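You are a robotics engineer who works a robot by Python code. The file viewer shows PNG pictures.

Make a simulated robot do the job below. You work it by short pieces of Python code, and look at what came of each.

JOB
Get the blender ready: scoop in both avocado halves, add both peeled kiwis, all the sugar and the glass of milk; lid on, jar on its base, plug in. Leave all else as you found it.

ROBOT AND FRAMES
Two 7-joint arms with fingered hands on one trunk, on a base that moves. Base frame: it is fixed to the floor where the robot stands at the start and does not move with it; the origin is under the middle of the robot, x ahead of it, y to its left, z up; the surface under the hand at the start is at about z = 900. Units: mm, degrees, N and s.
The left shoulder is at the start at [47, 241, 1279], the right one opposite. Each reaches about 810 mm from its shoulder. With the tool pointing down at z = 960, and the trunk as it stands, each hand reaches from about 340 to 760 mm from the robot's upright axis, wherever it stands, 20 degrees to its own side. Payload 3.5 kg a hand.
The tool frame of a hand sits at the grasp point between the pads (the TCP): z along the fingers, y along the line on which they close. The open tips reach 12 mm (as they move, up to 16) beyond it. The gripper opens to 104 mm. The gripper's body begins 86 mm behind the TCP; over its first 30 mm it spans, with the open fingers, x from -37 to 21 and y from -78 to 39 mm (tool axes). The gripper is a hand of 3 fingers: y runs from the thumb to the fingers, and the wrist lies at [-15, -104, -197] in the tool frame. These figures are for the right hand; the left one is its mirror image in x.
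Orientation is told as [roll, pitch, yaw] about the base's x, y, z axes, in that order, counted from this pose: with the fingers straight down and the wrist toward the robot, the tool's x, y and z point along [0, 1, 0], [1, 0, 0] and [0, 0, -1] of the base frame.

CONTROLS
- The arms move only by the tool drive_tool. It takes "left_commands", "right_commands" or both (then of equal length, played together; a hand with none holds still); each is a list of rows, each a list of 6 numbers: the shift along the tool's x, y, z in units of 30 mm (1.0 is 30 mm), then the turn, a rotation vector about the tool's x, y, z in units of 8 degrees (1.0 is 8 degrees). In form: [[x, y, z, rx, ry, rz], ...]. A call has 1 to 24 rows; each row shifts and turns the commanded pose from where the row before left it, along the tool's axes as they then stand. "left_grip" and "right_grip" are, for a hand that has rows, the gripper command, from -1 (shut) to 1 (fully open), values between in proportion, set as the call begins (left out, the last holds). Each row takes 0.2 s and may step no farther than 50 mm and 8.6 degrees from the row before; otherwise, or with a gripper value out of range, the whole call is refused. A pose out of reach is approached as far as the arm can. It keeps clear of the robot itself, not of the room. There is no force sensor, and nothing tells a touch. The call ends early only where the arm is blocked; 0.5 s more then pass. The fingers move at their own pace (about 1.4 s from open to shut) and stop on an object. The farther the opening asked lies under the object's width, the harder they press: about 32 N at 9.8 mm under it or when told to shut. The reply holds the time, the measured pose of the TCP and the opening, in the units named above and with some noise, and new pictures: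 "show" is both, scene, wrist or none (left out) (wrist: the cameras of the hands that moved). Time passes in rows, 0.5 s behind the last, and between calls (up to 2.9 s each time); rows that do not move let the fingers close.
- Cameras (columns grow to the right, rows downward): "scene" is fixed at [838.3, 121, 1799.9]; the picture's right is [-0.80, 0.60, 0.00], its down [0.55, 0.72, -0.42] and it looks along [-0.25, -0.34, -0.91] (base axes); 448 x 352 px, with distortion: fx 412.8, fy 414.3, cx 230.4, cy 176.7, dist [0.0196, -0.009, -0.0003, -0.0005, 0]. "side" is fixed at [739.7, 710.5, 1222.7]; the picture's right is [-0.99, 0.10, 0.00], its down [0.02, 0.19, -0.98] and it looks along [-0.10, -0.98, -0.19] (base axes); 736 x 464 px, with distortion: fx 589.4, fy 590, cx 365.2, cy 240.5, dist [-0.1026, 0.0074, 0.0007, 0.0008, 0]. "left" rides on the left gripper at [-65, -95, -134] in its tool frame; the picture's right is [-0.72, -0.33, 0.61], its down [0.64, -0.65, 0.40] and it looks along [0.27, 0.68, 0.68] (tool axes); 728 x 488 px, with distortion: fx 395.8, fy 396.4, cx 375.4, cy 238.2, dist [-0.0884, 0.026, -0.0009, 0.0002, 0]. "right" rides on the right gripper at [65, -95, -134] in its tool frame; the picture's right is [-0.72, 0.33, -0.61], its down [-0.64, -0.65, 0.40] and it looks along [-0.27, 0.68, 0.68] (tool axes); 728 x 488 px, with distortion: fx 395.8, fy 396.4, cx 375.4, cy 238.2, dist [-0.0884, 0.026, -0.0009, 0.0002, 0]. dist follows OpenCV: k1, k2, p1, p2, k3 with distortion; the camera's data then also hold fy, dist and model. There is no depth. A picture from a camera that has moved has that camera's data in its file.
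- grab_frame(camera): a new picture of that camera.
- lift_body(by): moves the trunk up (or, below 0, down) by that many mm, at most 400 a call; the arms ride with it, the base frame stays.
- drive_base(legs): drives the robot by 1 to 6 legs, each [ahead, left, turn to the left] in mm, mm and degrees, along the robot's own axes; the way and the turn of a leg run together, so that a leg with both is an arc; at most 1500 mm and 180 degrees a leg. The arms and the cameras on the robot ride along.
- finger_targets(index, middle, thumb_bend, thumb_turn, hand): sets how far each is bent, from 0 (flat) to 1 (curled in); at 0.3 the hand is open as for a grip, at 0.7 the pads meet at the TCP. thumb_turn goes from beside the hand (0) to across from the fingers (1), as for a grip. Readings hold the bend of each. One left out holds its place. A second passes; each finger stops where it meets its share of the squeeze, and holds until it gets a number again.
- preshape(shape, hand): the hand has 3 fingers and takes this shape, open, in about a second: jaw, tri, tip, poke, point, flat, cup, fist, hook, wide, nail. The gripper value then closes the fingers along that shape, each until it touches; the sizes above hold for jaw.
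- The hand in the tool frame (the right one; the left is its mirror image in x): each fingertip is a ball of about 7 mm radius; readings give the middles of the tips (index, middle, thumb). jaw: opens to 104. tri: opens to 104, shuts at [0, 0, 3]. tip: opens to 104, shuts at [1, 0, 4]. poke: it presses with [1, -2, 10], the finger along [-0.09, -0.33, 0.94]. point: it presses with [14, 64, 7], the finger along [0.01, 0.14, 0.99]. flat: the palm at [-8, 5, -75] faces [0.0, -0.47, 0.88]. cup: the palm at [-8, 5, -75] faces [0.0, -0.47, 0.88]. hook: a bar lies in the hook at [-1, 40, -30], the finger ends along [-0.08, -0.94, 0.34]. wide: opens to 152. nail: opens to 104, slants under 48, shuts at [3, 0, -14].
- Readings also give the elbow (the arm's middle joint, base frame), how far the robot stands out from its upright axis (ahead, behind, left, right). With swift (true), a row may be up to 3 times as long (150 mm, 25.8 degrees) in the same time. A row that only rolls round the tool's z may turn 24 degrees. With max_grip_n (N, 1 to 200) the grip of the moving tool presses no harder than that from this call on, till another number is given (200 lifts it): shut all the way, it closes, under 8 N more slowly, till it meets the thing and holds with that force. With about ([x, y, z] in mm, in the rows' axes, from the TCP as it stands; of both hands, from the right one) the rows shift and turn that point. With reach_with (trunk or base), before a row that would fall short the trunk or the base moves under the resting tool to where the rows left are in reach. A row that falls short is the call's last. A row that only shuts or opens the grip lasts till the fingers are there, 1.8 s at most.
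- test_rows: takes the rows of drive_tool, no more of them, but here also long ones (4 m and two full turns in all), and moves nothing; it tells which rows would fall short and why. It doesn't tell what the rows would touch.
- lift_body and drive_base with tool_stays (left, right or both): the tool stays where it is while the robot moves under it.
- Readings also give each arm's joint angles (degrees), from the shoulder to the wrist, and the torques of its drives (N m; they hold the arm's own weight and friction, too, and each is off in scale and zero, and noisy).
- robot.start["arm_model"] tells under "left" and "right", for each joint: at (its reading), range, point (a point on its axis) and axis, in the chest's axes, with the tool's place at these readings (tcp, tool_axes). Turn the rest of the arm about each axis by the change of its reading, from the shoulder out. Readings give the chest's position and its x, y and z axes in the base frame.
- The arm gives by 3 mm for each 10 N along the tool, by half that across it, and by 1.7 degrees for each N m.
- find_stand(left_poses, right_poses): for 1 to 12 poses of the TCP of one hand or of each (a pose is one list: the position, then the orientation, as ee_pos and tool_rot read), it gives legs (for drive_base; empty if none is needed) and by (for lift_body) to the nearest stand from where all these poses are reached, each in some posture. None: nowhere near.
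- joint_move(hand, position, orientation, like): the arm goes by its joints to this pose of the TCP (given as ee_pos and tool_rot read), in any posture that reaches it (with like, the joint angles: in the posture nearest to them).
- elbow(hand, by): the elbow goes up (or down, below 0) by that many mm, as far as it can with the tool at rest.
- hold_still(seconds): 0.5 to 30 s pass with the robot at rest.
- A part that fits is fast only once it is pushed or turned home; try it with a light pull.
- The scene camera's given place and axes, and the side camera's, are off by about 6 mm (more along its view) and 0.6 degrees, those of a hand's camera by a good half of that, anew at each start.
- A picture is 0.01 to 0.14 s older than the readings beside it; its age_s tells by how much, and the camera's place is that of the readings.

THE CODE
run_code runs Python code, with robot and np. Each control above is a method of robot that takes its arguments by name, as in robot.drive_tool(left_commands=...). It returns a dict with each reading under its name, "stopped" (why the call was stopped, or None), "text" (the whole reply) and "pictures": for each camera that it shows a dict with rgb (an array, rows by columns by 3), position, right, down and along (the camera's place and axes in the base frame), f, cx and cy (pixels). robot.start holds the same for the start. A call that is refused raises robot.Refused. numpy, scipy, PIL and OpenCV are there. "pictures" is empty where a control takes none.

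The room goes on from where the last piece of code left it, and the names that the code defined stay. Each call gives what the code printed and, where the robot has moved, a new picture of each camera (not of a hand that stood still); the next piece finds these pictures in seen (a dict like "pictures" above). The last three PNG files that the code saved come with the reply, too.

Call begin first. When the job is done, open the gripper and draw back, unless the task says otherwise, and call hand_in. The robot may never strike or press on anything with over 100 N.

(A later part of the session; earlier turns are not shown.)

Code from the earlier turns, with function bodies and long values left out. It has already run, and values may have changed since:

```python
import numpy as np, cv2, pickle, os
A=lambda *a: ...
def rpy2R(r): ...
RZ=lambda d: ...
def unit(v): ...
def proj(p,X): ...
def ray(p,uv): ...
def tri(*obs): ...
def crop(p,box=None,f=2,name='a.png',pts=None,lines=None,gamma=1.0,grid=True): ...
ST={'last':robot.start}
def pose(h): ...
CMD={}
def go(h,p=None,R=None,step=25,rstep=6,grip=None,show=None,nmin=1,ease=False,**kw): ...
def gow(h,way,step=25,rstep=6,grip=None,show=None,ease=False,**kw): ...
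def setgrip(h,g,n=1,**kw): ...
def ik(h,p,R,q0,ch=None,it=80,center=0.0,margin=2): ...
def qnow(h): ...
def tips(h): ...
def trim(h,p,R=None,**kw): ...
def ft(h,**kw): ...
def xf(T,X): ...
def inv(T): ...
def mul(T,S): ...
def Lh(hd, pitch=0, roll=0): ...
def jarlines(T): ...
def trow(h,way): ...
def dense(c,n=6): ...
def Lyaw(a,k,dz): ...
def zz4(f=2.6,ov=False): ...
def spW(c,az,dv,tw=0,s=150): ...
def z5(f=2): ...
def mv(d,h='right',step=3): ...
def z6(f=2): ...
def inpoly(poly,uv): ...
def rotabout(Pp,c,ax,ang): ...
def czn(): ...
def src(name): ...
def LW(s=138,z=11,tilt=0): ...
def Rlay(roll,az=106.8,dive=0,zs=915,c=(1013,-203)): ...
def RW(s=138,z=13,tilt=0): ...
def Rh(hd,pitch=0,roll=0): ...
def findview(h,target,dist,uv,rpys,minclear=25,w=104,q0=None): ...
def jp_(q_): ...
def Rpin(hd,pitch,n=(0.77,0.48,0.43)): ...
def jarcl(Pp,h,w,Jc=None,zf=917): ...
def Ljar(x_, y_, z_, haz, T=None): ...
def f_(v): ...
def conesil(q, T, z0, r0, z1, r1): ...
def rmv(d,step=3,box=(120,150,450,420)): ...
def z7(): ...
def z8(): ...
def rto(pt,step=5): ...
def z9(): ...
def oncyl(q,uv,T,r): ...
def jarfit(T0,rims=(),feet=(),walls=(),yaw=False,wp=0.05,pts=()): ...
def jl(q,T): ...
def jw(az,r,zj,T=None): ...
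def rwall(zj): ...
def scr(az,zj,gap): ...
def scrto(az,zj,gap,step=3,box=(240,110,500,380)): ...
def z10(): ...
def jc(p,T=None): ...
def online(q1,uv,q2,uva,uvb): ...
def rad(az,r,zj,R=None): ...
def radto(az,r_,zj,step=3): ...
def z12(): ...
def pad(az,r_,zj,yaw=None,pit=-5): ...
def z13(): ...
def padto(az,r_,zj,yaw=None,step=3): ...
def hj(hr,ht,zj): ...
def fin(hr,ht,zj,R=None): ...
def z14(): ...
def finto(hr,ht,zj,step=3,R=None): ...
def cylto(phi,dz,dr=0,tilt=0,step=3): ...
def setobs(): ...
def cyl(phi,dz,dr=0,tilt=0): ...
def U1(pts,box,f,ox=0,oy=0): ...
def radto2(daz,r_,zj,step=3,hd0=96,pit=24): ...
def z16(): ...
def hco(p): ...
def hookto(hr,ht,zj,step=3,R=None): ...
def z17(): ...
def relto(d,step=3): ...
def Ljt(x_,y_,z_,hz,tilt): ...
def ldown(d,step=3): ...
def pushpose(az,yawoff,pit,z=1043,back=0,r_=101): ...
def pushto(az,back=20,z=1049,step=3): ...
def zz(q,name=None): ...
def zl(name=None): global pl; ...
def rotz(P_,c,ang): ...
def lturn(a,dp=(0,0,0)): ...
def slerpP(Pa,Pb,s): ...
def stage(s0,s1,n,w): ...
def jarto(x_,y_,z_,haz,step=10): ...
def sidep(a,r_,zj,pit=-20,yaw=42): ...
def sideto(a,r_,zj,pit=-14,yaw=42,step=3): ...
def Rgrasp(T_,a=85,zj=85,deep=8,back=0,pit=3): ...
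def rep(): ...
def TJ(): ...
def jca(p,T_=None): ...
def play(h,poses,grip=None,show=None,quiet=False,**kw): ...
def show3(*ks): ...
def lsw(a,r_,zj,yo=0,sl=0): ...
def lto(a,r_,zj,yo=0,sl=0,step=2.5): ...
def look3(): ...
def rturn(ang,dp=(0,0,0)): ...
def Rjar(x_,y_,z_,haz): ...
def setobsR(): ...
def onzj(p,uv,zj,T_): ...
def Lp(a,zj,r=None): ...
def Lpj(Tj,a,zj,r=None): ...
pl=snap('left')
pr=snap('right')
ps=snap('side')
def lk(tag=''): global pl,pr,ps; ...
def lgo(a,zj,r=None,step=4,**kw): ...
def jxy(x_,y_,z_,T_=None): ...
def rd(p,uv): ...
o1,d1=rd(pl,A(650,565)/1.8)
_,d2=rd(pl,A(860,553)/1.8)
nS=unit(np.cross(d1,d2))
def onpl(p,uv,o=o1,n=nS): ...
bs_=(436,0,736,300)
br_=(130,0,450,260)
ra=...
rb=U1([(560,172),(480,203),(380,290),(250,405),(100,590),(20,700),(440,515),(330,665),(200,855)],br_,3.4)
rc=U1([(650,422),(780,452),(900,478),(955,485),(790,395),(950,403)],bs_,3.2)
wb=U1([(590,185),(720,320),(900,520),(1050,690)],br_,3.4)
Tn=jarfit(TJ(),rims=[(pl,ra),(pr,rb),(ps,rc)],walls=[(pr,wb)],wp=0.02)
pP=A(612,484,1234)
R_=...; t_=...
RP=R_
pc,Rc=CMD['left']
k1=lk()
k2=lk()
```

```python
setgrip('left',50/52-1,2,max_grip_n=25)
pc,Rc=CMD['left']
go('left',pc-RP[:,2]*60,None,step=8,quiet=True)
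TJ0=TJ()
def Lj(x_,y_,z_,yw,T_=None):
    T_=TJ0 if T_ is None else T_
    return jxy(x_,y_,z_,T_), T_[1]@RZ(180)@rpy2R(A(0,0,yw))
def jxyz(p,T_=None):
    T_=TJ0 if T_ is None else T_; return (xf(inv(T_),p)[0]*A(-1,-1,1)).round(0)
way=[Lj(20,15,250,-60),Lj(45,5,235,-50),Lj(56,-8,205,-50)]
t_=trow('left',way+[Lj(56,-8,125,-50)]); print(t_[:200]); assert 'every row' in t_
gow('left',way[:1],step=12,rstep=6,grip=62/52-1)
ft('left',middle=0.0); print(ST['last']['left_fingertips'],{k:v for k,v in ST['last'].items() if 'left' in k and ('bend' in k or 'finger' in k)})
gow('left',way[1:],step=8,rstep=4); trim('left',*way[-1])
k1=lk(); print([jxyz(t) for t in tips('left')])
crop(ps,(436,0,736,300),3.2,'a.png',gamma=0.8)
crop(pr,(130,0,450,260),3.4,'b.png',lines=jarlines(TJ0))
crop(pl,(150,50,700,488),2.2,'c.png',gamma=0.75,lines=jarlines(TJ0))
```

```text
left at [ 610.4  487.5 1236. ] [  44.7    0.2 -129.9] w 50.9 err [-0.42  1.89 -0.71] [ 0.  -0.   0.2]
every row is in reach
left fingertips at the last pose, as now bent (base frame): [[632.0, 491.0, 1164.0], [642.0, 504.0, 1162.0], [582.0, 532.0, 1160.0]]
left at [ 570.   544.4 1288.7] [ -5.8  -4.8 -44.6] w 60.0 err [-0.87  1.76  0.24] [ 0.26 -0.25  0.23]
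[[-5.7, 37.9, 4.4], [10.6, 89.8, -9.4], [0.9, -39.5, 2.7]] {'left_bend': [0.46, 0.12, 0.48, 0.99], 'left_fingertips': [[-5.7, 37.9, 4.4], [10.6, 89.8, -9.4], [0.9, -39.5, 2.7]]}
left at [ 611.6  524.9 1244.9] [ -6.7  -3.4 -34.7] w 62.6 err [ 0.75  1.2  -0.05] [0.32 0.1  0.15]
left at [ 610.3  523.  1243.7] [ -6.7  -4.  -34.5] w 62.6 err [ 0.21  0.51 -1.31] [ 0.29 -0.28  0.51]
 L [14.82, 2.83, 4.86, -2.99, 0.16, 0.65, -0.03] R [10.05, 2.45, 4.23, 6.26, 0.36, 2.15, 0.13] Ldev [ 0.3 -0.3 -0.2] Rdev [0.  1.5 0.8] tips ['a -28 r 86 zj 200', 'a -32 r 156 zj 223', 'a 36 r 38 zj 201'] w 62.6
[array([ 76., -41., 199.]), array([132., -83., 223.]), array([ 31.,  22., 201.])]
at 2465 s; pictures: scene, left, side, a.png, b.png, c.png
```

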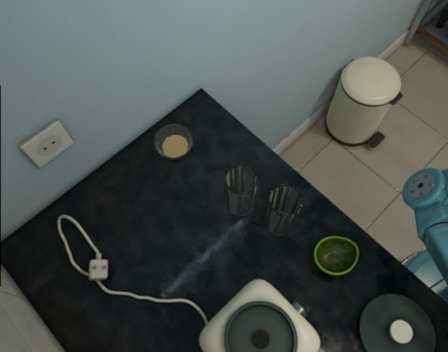

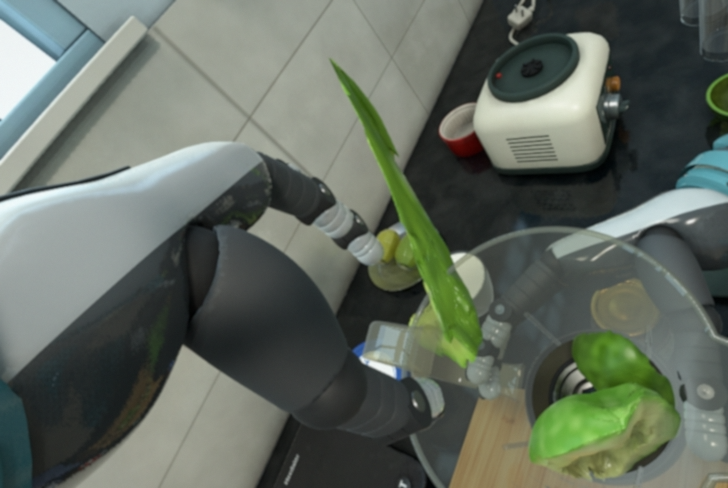

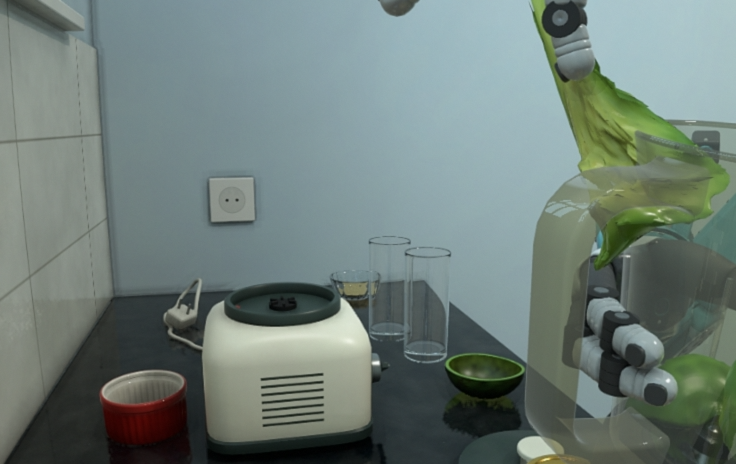

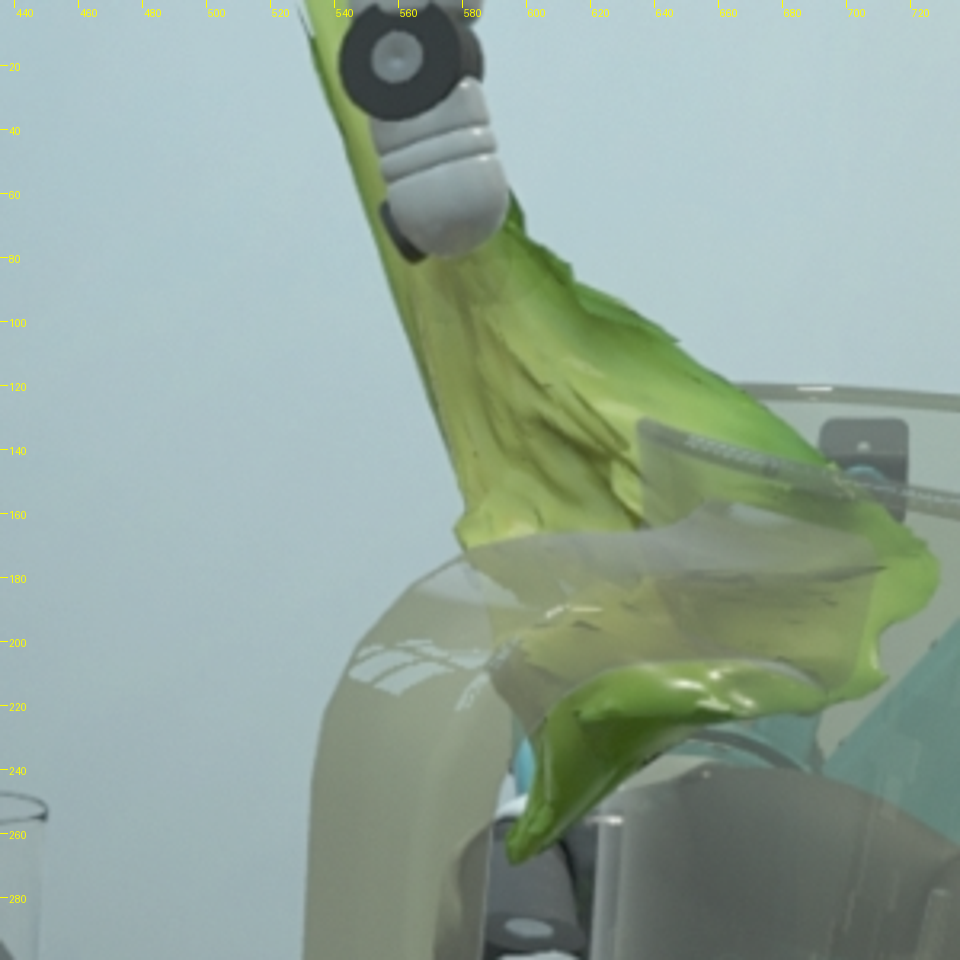

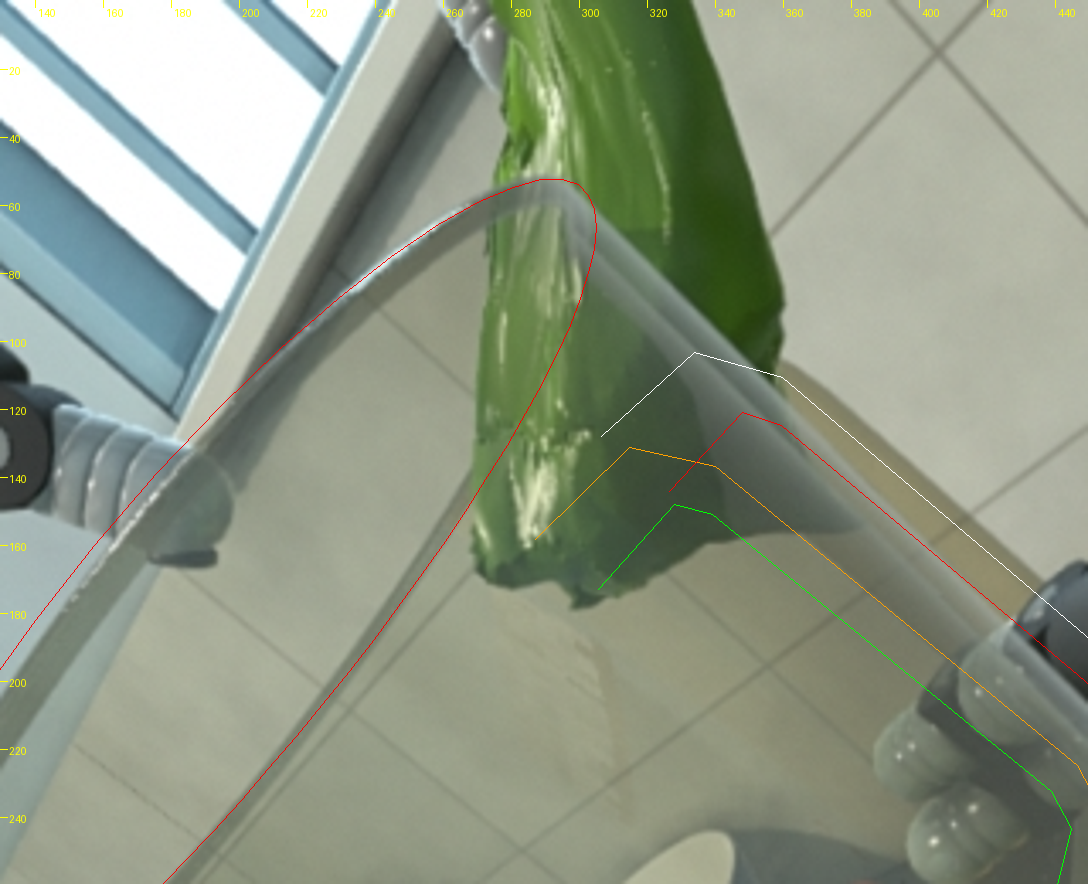

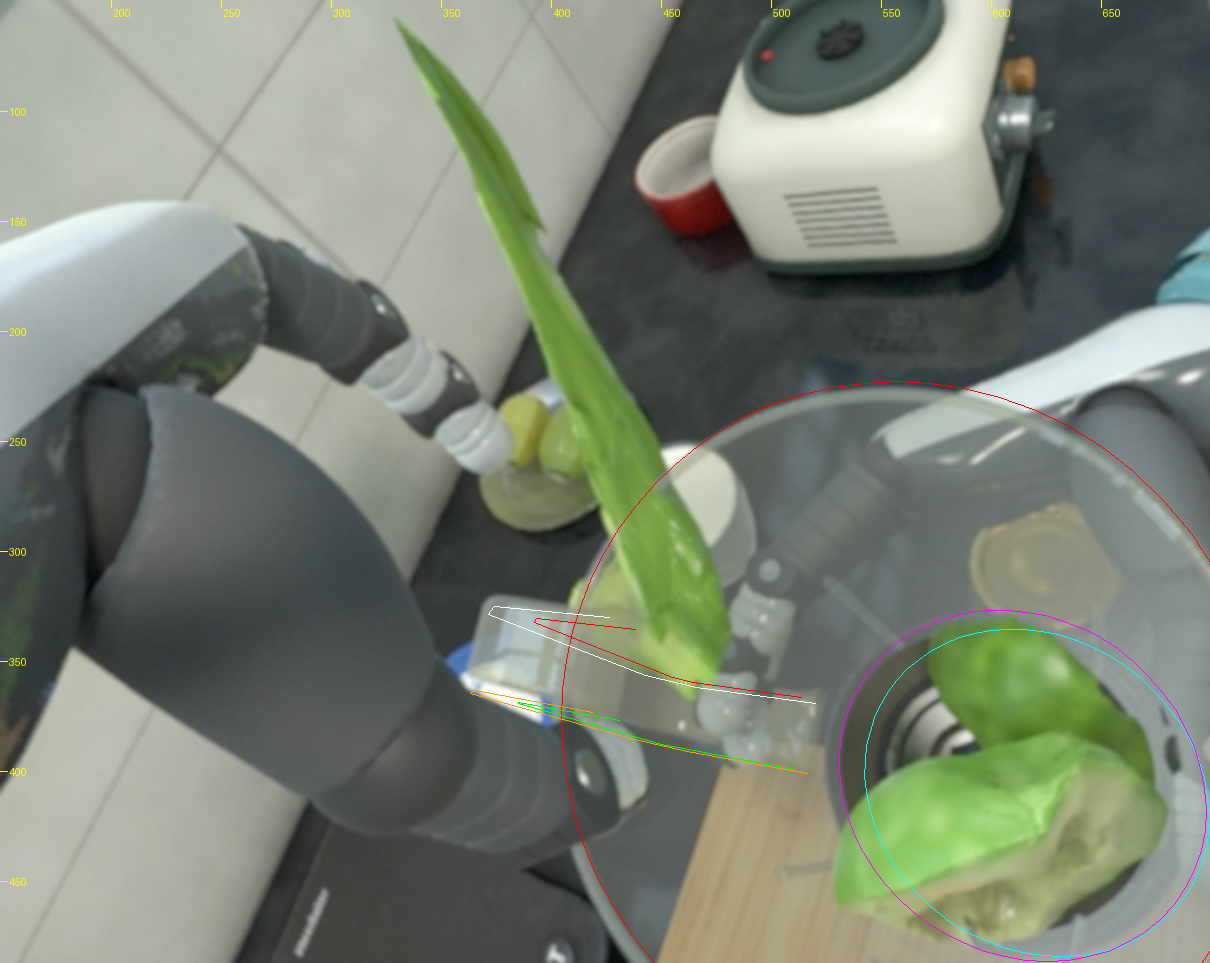

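```python
bs_=(436,0,736,300); br_=(130,0,450,260); bl_=(150,50,700,488)
uL=lambda u:(pl,U1([u],bl_,2.2)[0]); uR=lambda u:(pr,U1([u],br_,3.4)[0]); uS=lambda u:(ps,U1([u],bs_,3.2)[0])
for nm,obs in [('inner low',[uL((700,695)),uR((580,607))]),('inner low S',[uL((700,695)),uS((885,680))]),('inner mid',[uL((728,645)),uR((478,570))]),('inner mid S',[uL((722,660)),uS((938,575))]),('flap',[uL((572,603)),uR((860,528))]),('flap S',[uL((572,603)),uS((515,862))]),('flap RS',[uR((860,528)),uS((515,862))]),('outer corner',[uR((785,340)),uS((458,535))])]:
    pt,res=tri(*obs); print(nm,jxyz(pt),res,proj(pl,pt).round(0))
print('right tips',[jxyz(t) for t in tips('right')])
crop(pl,(380,260,520,420),7,'c.png',gamma=0.75)
```

```text
inner low [ 40.   2. 150.] [0.9, 0.9] [[467. 364.]]
inner low S [ 41.   3. 147.] [0.9, 0.9] [[469. 367.]]
inner mid [ 27.  -6. 163.] [1.3, 1.3] [[482. 345.]]
inner mid S [ 30.  -3. 158.] [2.5, 2.5] [[480. 354.]]
flap [ 91. -15. 128.] [6.9, 6.9] [[415. 333.]]
flap S [ 87. -13. 130.] [8.4, 8.4] [[417. 335.]]
flap RS [ 79. -13. 125.] [1.5, 1.5] [[432. 339.]]
outer corner [ 71. -36. 154.] [3.4, 3.4] [[425. 289.]]
right tips [array([61., -1., 96.]), array([58.,  7., 82.]), array([-54.,  15.,  86.])]
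at 2465 s; pictures: c.png
```

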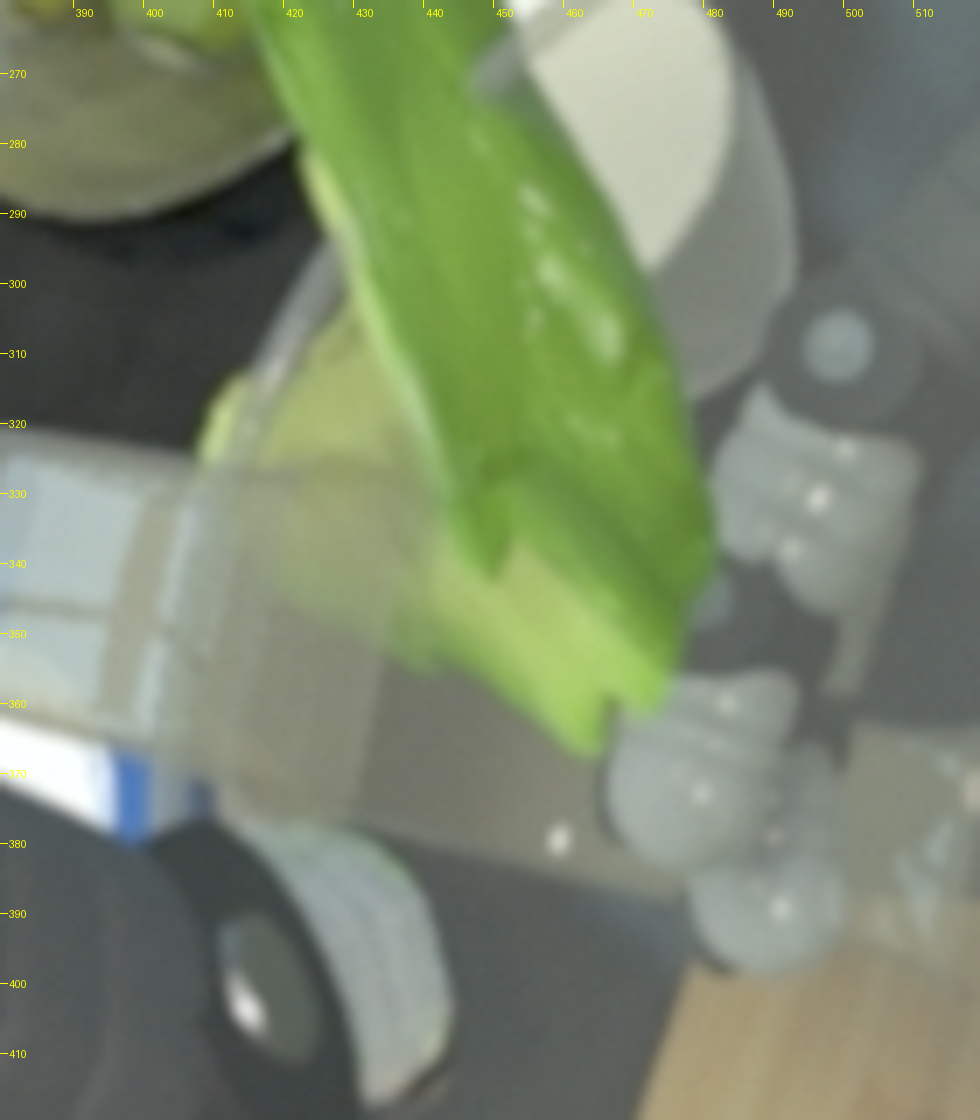

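```python
ft('left',index=0.42,thumb_bend=0.46); print(ST['last']['left_fingertips'],ST['last']['left_bend'])
offL=pose('left')[0]-CMD['left'][0]; offLR=CMD['left'][1]@pose('left')[1].T
def ljo(x_,y_,z_,yw,step=5,**kw):
    p_,R_=Lj(x_,y_,z_,yw); return go('left',p_-offL,offLR@R_,step=step,rstep=2,quiet=True,**kw)
def lk2(tag=''):
    k=lk(tag); print('   ',[jxyz(t) for t in tips('left')[[0,2]]],ST['last']['left_bend']); return k
ljo(56,-13,190,-49); ljo(55.5,-13.5,160,-49); k1=lk2()
ljo(55,-13.5,130,-49); k2=lk2()
show3(k1,k2)
```

```text
[[-5.6, 43.2, 4.1], [10.7, 106.4, -18.5], [0.9, -39.5, 2.7]] [0.42, 0.0, 0.4, 0.99]
 L [14.59, 1.96, 4.86, -2.79, 0.05, 0.69, 0.03] R [10.16, 2.35, 4.22, 6.76, 0.32, 2.17, 0.07] Ldev [0.3 0.4 1. ] Rdev [0.1 1.5 0.8] tips ['a -32 r 94 zj 157', 'a -33 r 159 zj 180', 'a 30 r 35 zj 158'] w 67.9
    [array([ 80., -50., 157.]), array([ 31.,  17., 158.])] [0.42, 0.0, 0.39, 0.99]
 L [14.2, 1.61, 5.26, -3.33, 0.09, 0.55, -0.05] R [9.34, 3.27, 3.89, 6.54, 0.31, 2.18, 0.04] Ldev [-1.2 -0.2  1.3] Rdev [0.  1.6 0.9] tips ['a -33 r 92 zj 127', 'a -33 r 158 zj 150', 'a 31 r 33 zj 129'] w 67.9
    [array([ 78., -50., 127.]), array([ 29.,  17., 129.])] [0.42, 0.0, 0.39, 0.99]
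at 2471 s; pictures: scene, left, side, a.png, b.png, c.png
```

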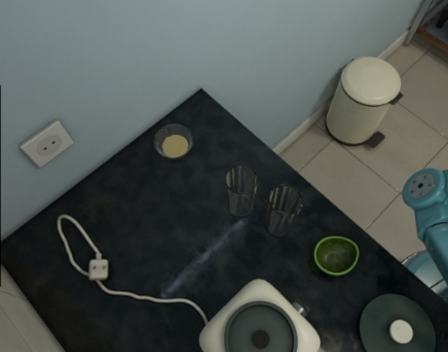

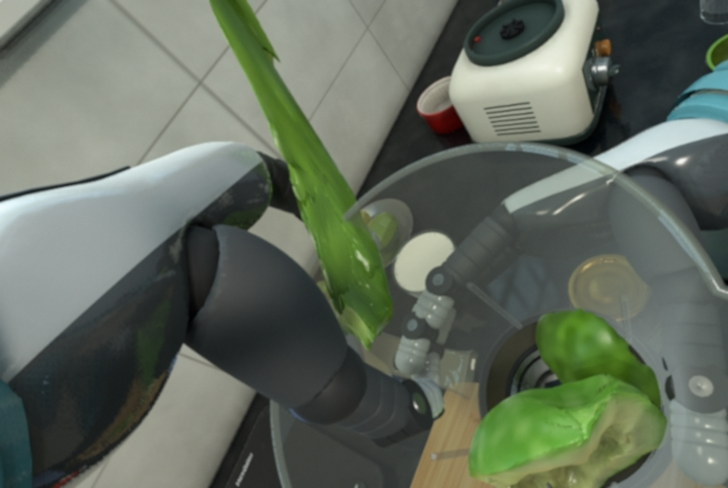

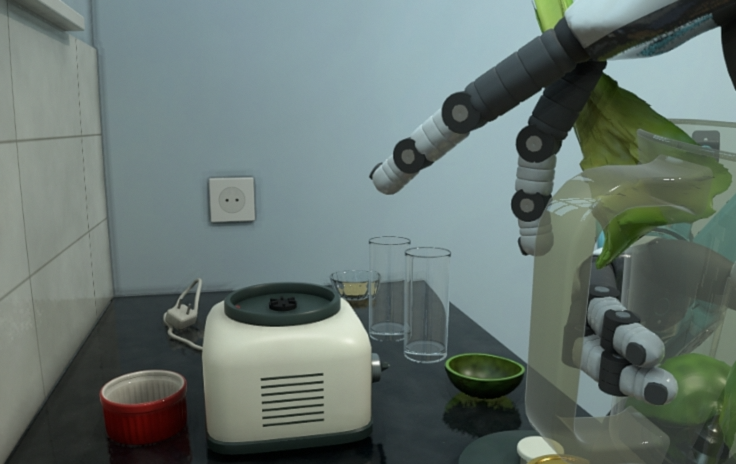

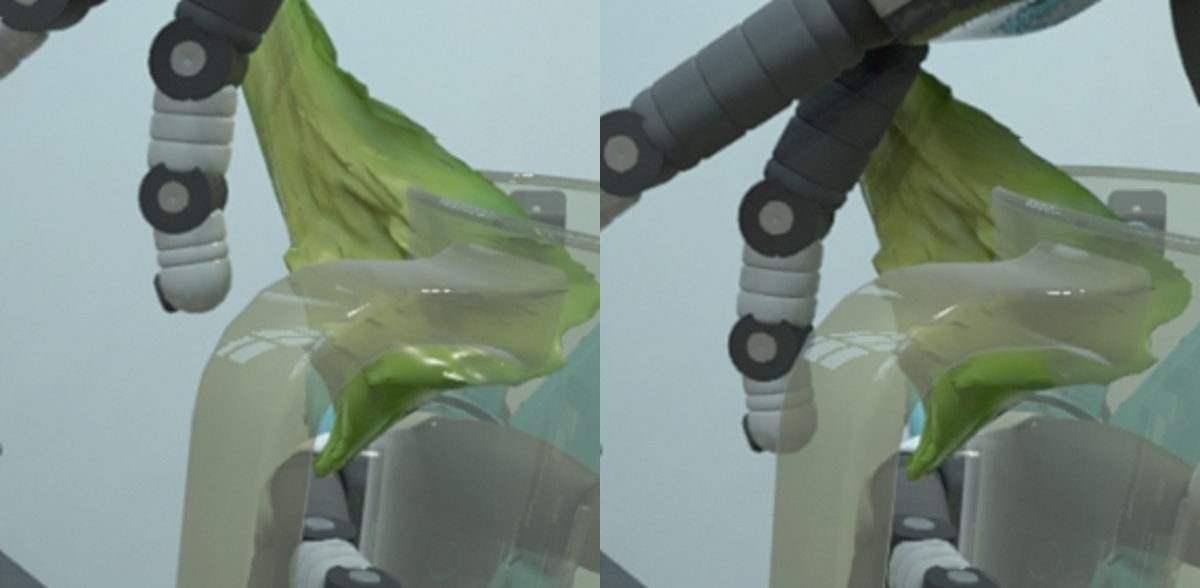

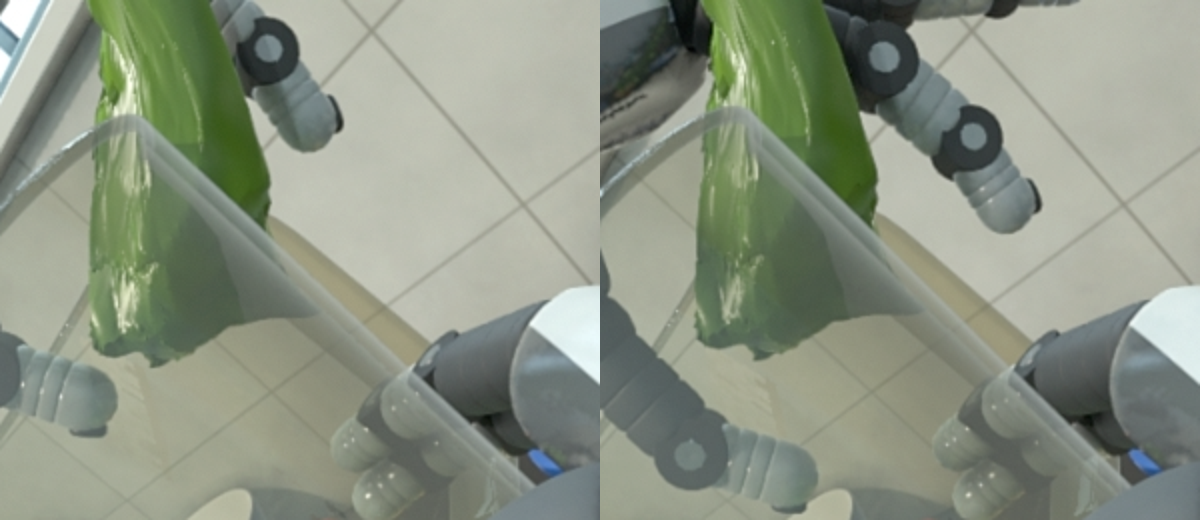

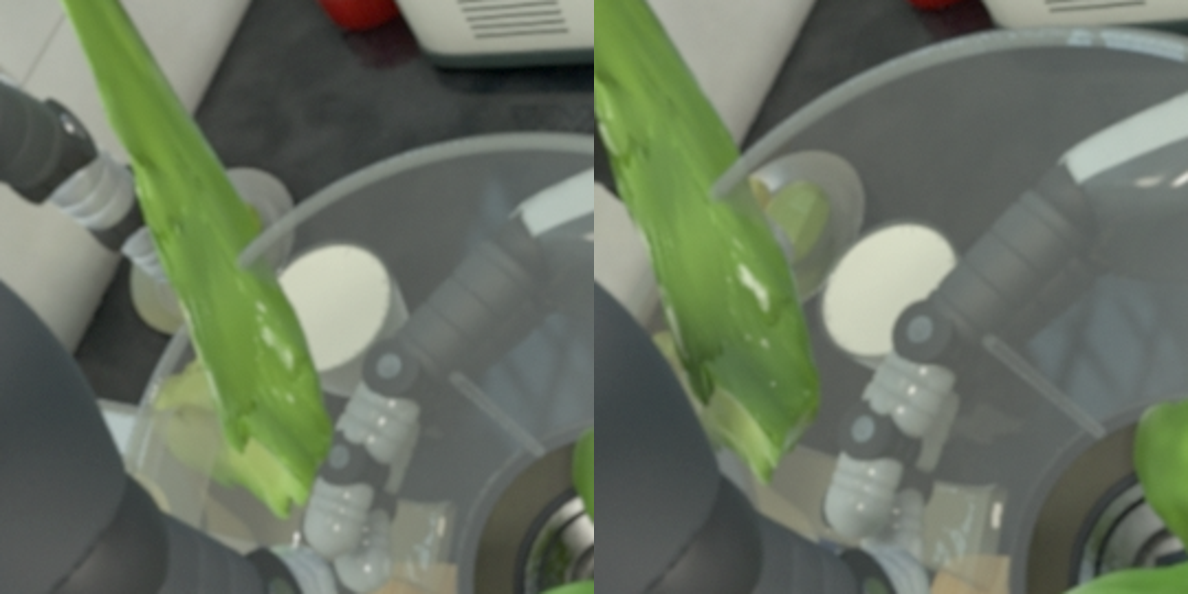

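```python
ft('left',index=0.55,thumb_bend=0.54); print(ST['last']['left_fingertips']); k1=lk2()
ft('left',index=0.645,thumb_bend=0.635); print(ST['last']['left_fingertips']); k2=lk2()
show3(k1,k2)
```

```text
[[-6.5, 27.6, 4.6], [10.7, 106.4, -18.5], [-0.6, -28.8, 2.8]]
 L [14.84, 2.04, 5.05, -3.14, 0.11, 0.66, -0.01] R [9.82, 2.78, 4.12, 6.24, 0.34, 2.21, 0.08] Ldev [-1.2 -0.4  1.3] Rdev [0.  1.6 0.9] tips ['a -30 r 77 zj 127', 'a -34 r 158 zj 150', 'a 13 r 35 zj 128'] w 40.6
    [array([ 67., -39., 127.]), array([ 34.,   8., 128.])] [0.55, 0.0, 0.45, 0.99]
[[-6.1, 15.7, 3.7], [10.7, 106.4, -18.5], [-1.6, -18.1, 4.1]]
 L [15.15, 2.42, 5.26, -2.47, 0.13, 0.68, -0.01] R [9.53, 3.23, 4.23, 6.03, 0.38, 2.11, 0.15] Ldev [-1.2 -0.4  1.2] Rdev [-0.1  1.7  1. ] tips ['a -27 r 67 zj 127', 'a -34 r 158 zj 149', 'a -2 r 41 zj 127'] w 20.0
    [array([ 59., -30., 127.]), array([ 41.,  -1., 127.])] [0.63, 0.0, 0.64, 0.99]
at 2473 s; pictures: scene, right, left, side, a.png, b.png, c.png
```

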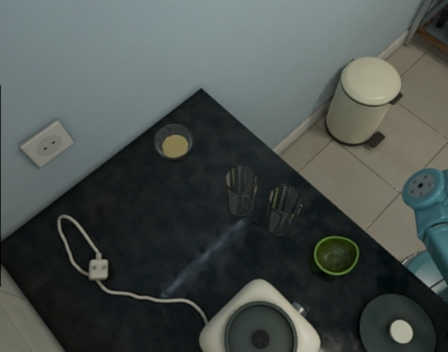

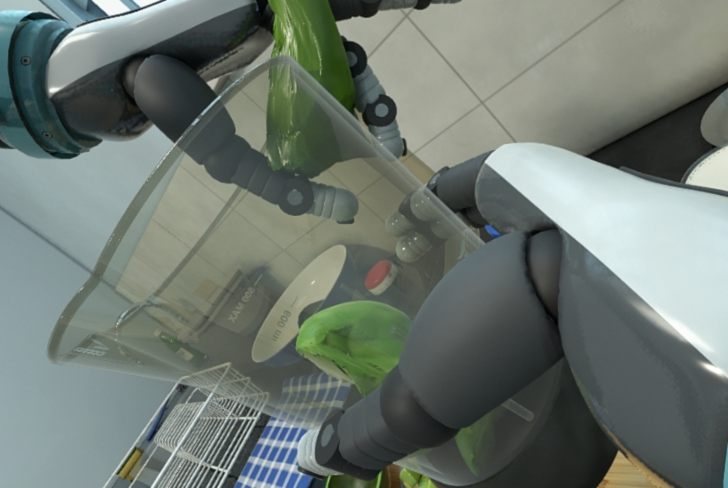

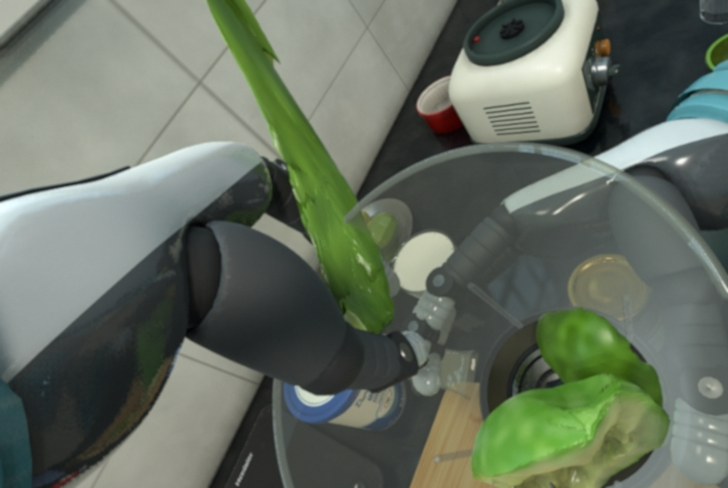

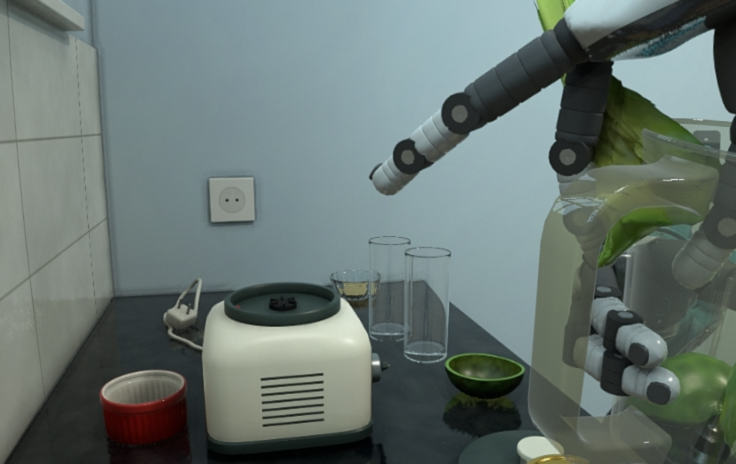

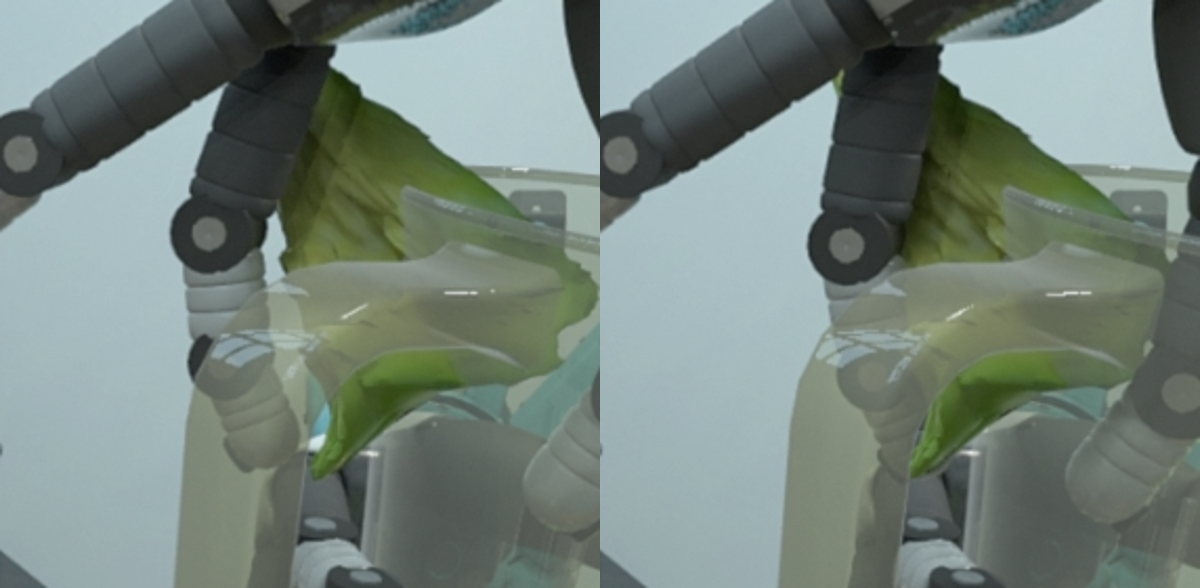

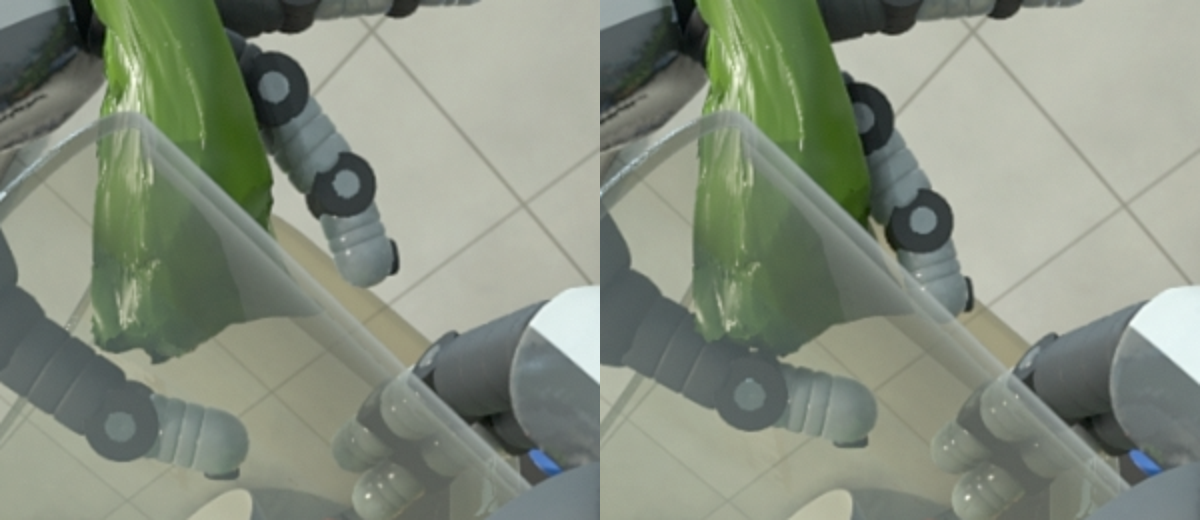

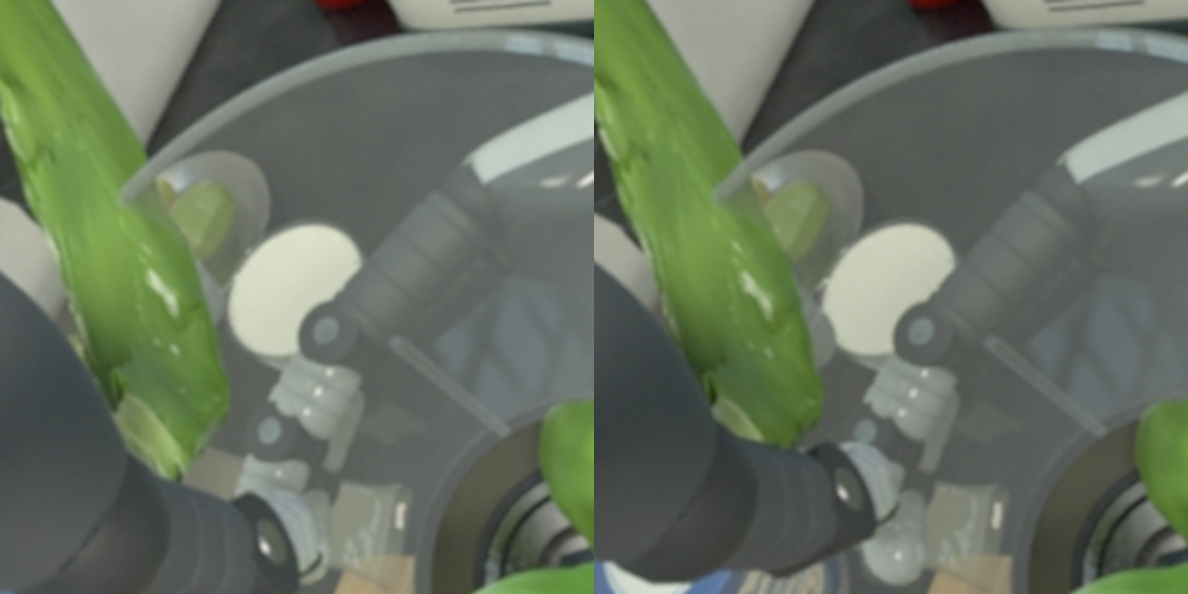

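```python
ljo(54,-14.5,130,-49)
ft('left',index=0.695,thumb_bend=0.68); print(ST['last']['left_fingertips']); k0=lk2()
ljo(55,-14.5,143,-49,step=3); k1=lk2()
ljo(56,-14.5,153,-49,step=3); k2=lk2()
show3(k0,k1,k2)
```

```text
[[-6.6, 12.0, 4.9], [10.7, 106.4, -18.5], [-2.0, -14.9, 3.5]]
 L [15.02, 2.67, 5.58, -2.7, 0.12, 0.53, -0.05] R [9.27, 3.1, 4.07, 5.91, 0.23, 2.1, 0.26] Ldev [-0.9 -0.4  1.4] Rdev [-0.1  1.7  1. ] tips ['a -27 r 63 zj 126', 'a -34 r 158 zj 149', 'a -7 r 42 zj 128'] w 12.3
    [array([ 56., -28., 126.]), array([ 42.,  -5., 128.])] [0.65, 0.0, 0.67, 1.0]
 L [17.86, 4.21, 6.92, -4.68, -0.06, 1.28, -0.02] R [6.97, 4.62, 2.1, 4.09, 0.38, 0.91, 0.14] Ldev [-0.8 -0.3 -1.9] Rdev [-0.1  1.7  2.6] tips ['a -25 r 65 zj 134', 'a -33 r 159 zj 156', 'a -7 r 43 zj 135'] w 13.4
    [array([ 58., -28., 136.]), array([ 42.,  -5., 137.])] [0.65, 0.0, 0.43, 1.0]
 L [19.42, 5.46, 7.65, -6.13, 0.01, 1.88, 0.06] R [5.03, 4.19, 1.9, 3.64, 0.21, 0.15, 0.08] Ldev [-1.9 -1.5 -2.8] Rdev [-1.6  2.5  3.7] tips ['a -26 r 67 zj 141', 'a -34 r 161 zj 163', 'a -6 r 42 zj 143'] w 15.4
    [array([ 58., -28., 145.]), array([ 40.,  -3., 146.])] [0.64, 0.0, 0.42, 1.0]
at 2477 s; pictures: scene, left, side, a.png, b.png, c.png
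```

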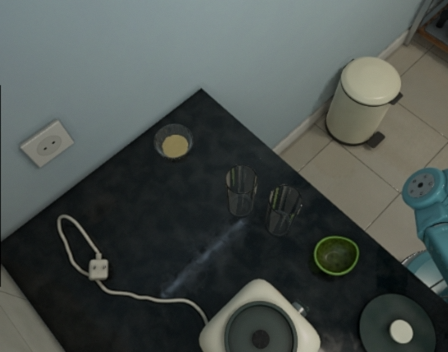

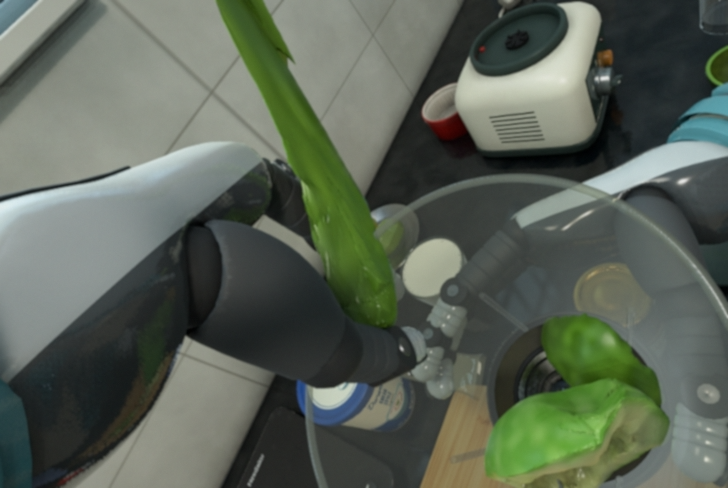

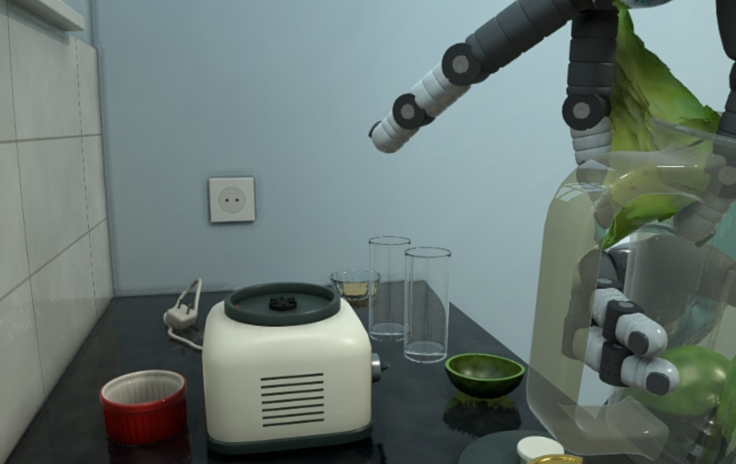

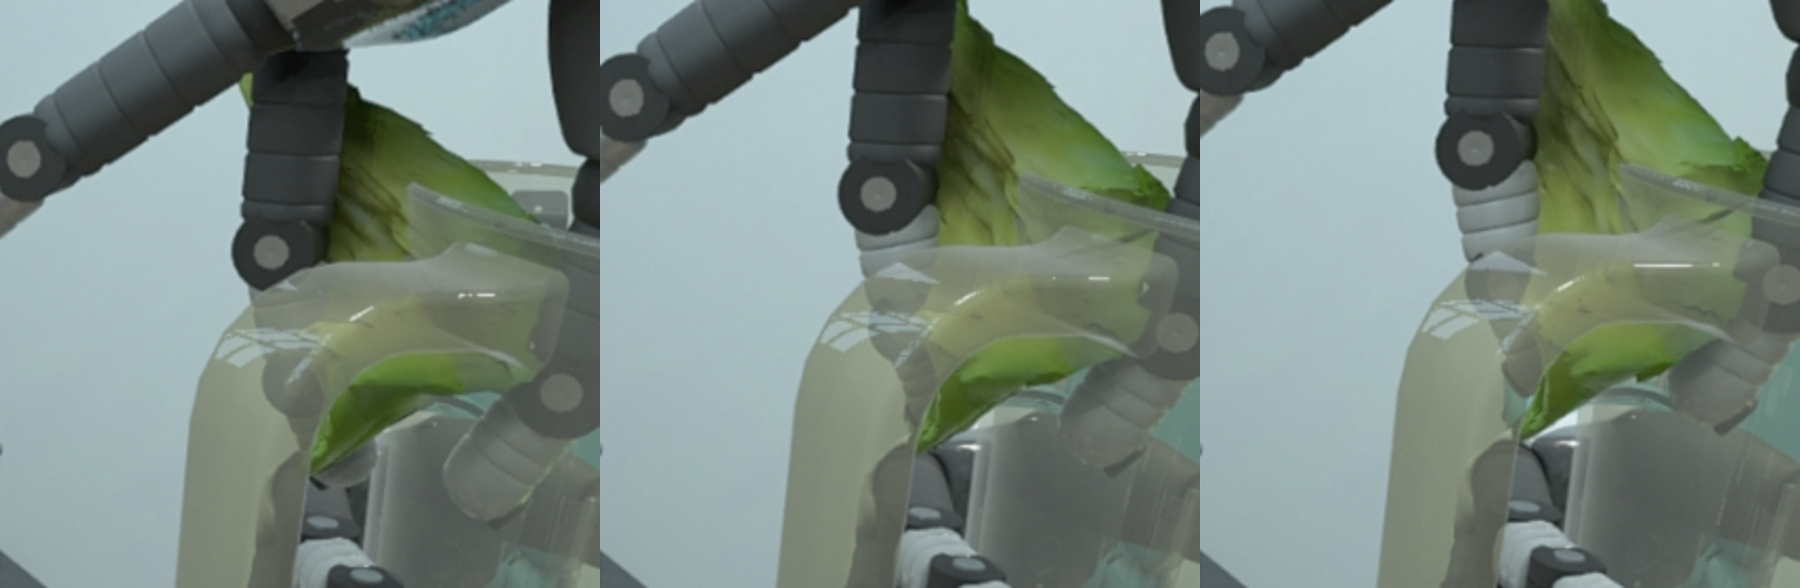

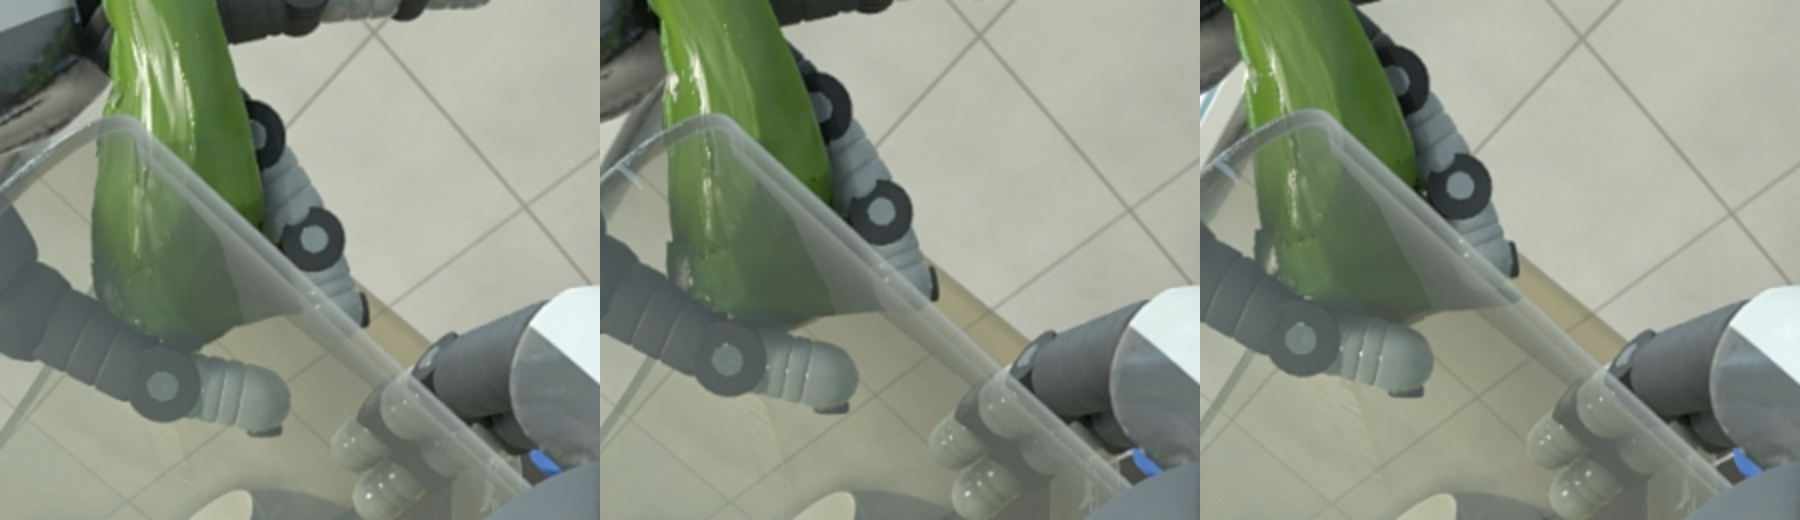

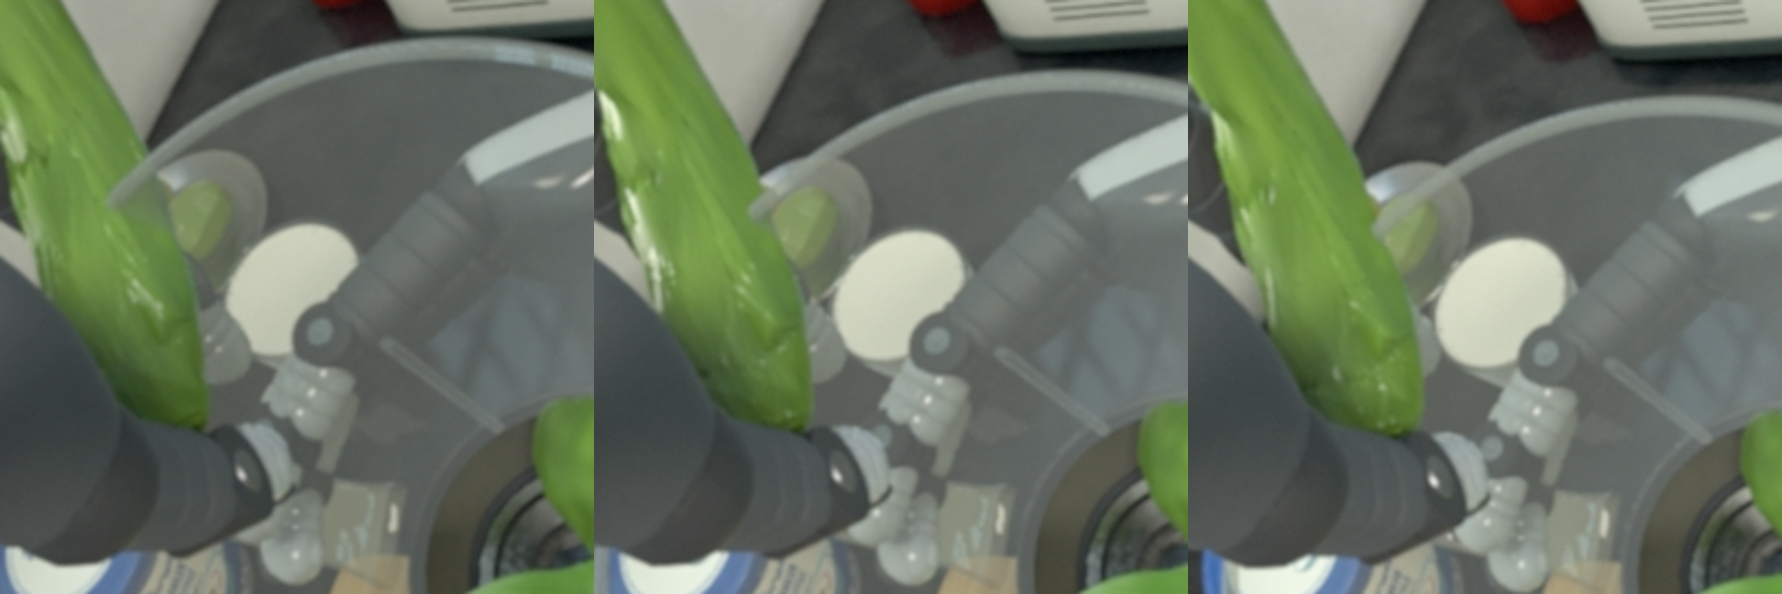

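```python
ks=[]
for x_,z_ in ((56,163),(56,173),(56,183)):
    ljo(x_,-14.5,z_,-49,step=3); ks.append(lk2(z_))
    if ST['last']['left_joint torques'][0]>28: break
show3(*ks)
```

```text
163 L [18.82, 4.94, 6.76, -5.77, -0.18, 1.54, -0.01] R [5.77, 4.42, 2.39, 3.62, 0.23, 0.56, 0.17] Ldev [-0.8 -1.8  3. ] Rdev [0.9 2.5 1.3] tips ['a -30 r 66 zj 159', 'a -35 r 160 zj 182', 'a -8 r 41 zj 160'] w 16.9
    [array([ 57., -31., 160.]), array([ 41.,  -5., 161.])] [0.63, 0.0, 0.41, 0.99]
173 L [19.42, 5.46, 7.68, -6.41, -0.05, 1.82, -0.01] R [4.52, 4.21, 1.59, 3.51, 0.19, 0.04, 0.06] Ldev [ 0.1 -0.2 -1.2] Rdev [0.4 1.9 2.9] tips ['a -27 r 69 zj 164', 'a -33 r 161 zj 186', 'a -3 r 44 zj 164'] w 18.1
    [array([ 61., -31., 167.]), array([ 43.,  -2., 167.])] [0.63, 0.0, 0.41, 0.99]
183 L [19.28, 5.43, 7.88, -6.6, 0.0, 1.88, 0.03] R [4.42, 4.08, 1.45, 2.68, 0.15, -0.02, 0.08] Ldev [-1.4  0.6 -1.7] Rdev [0.4 1.8 3.2] tips ['a -26 r 67 zj 172', 'a -33 r 159 zj 195', 'a -2 r 41 zj 174'] w 19.5
    [array([ 59., -29., 176.]), array([ 40.,  -1., 177.])] [0.62, 0.0, 0.4, 0.99]
at 2481 s; pictures: scene, left, side, a.png, b.png, c.png
```

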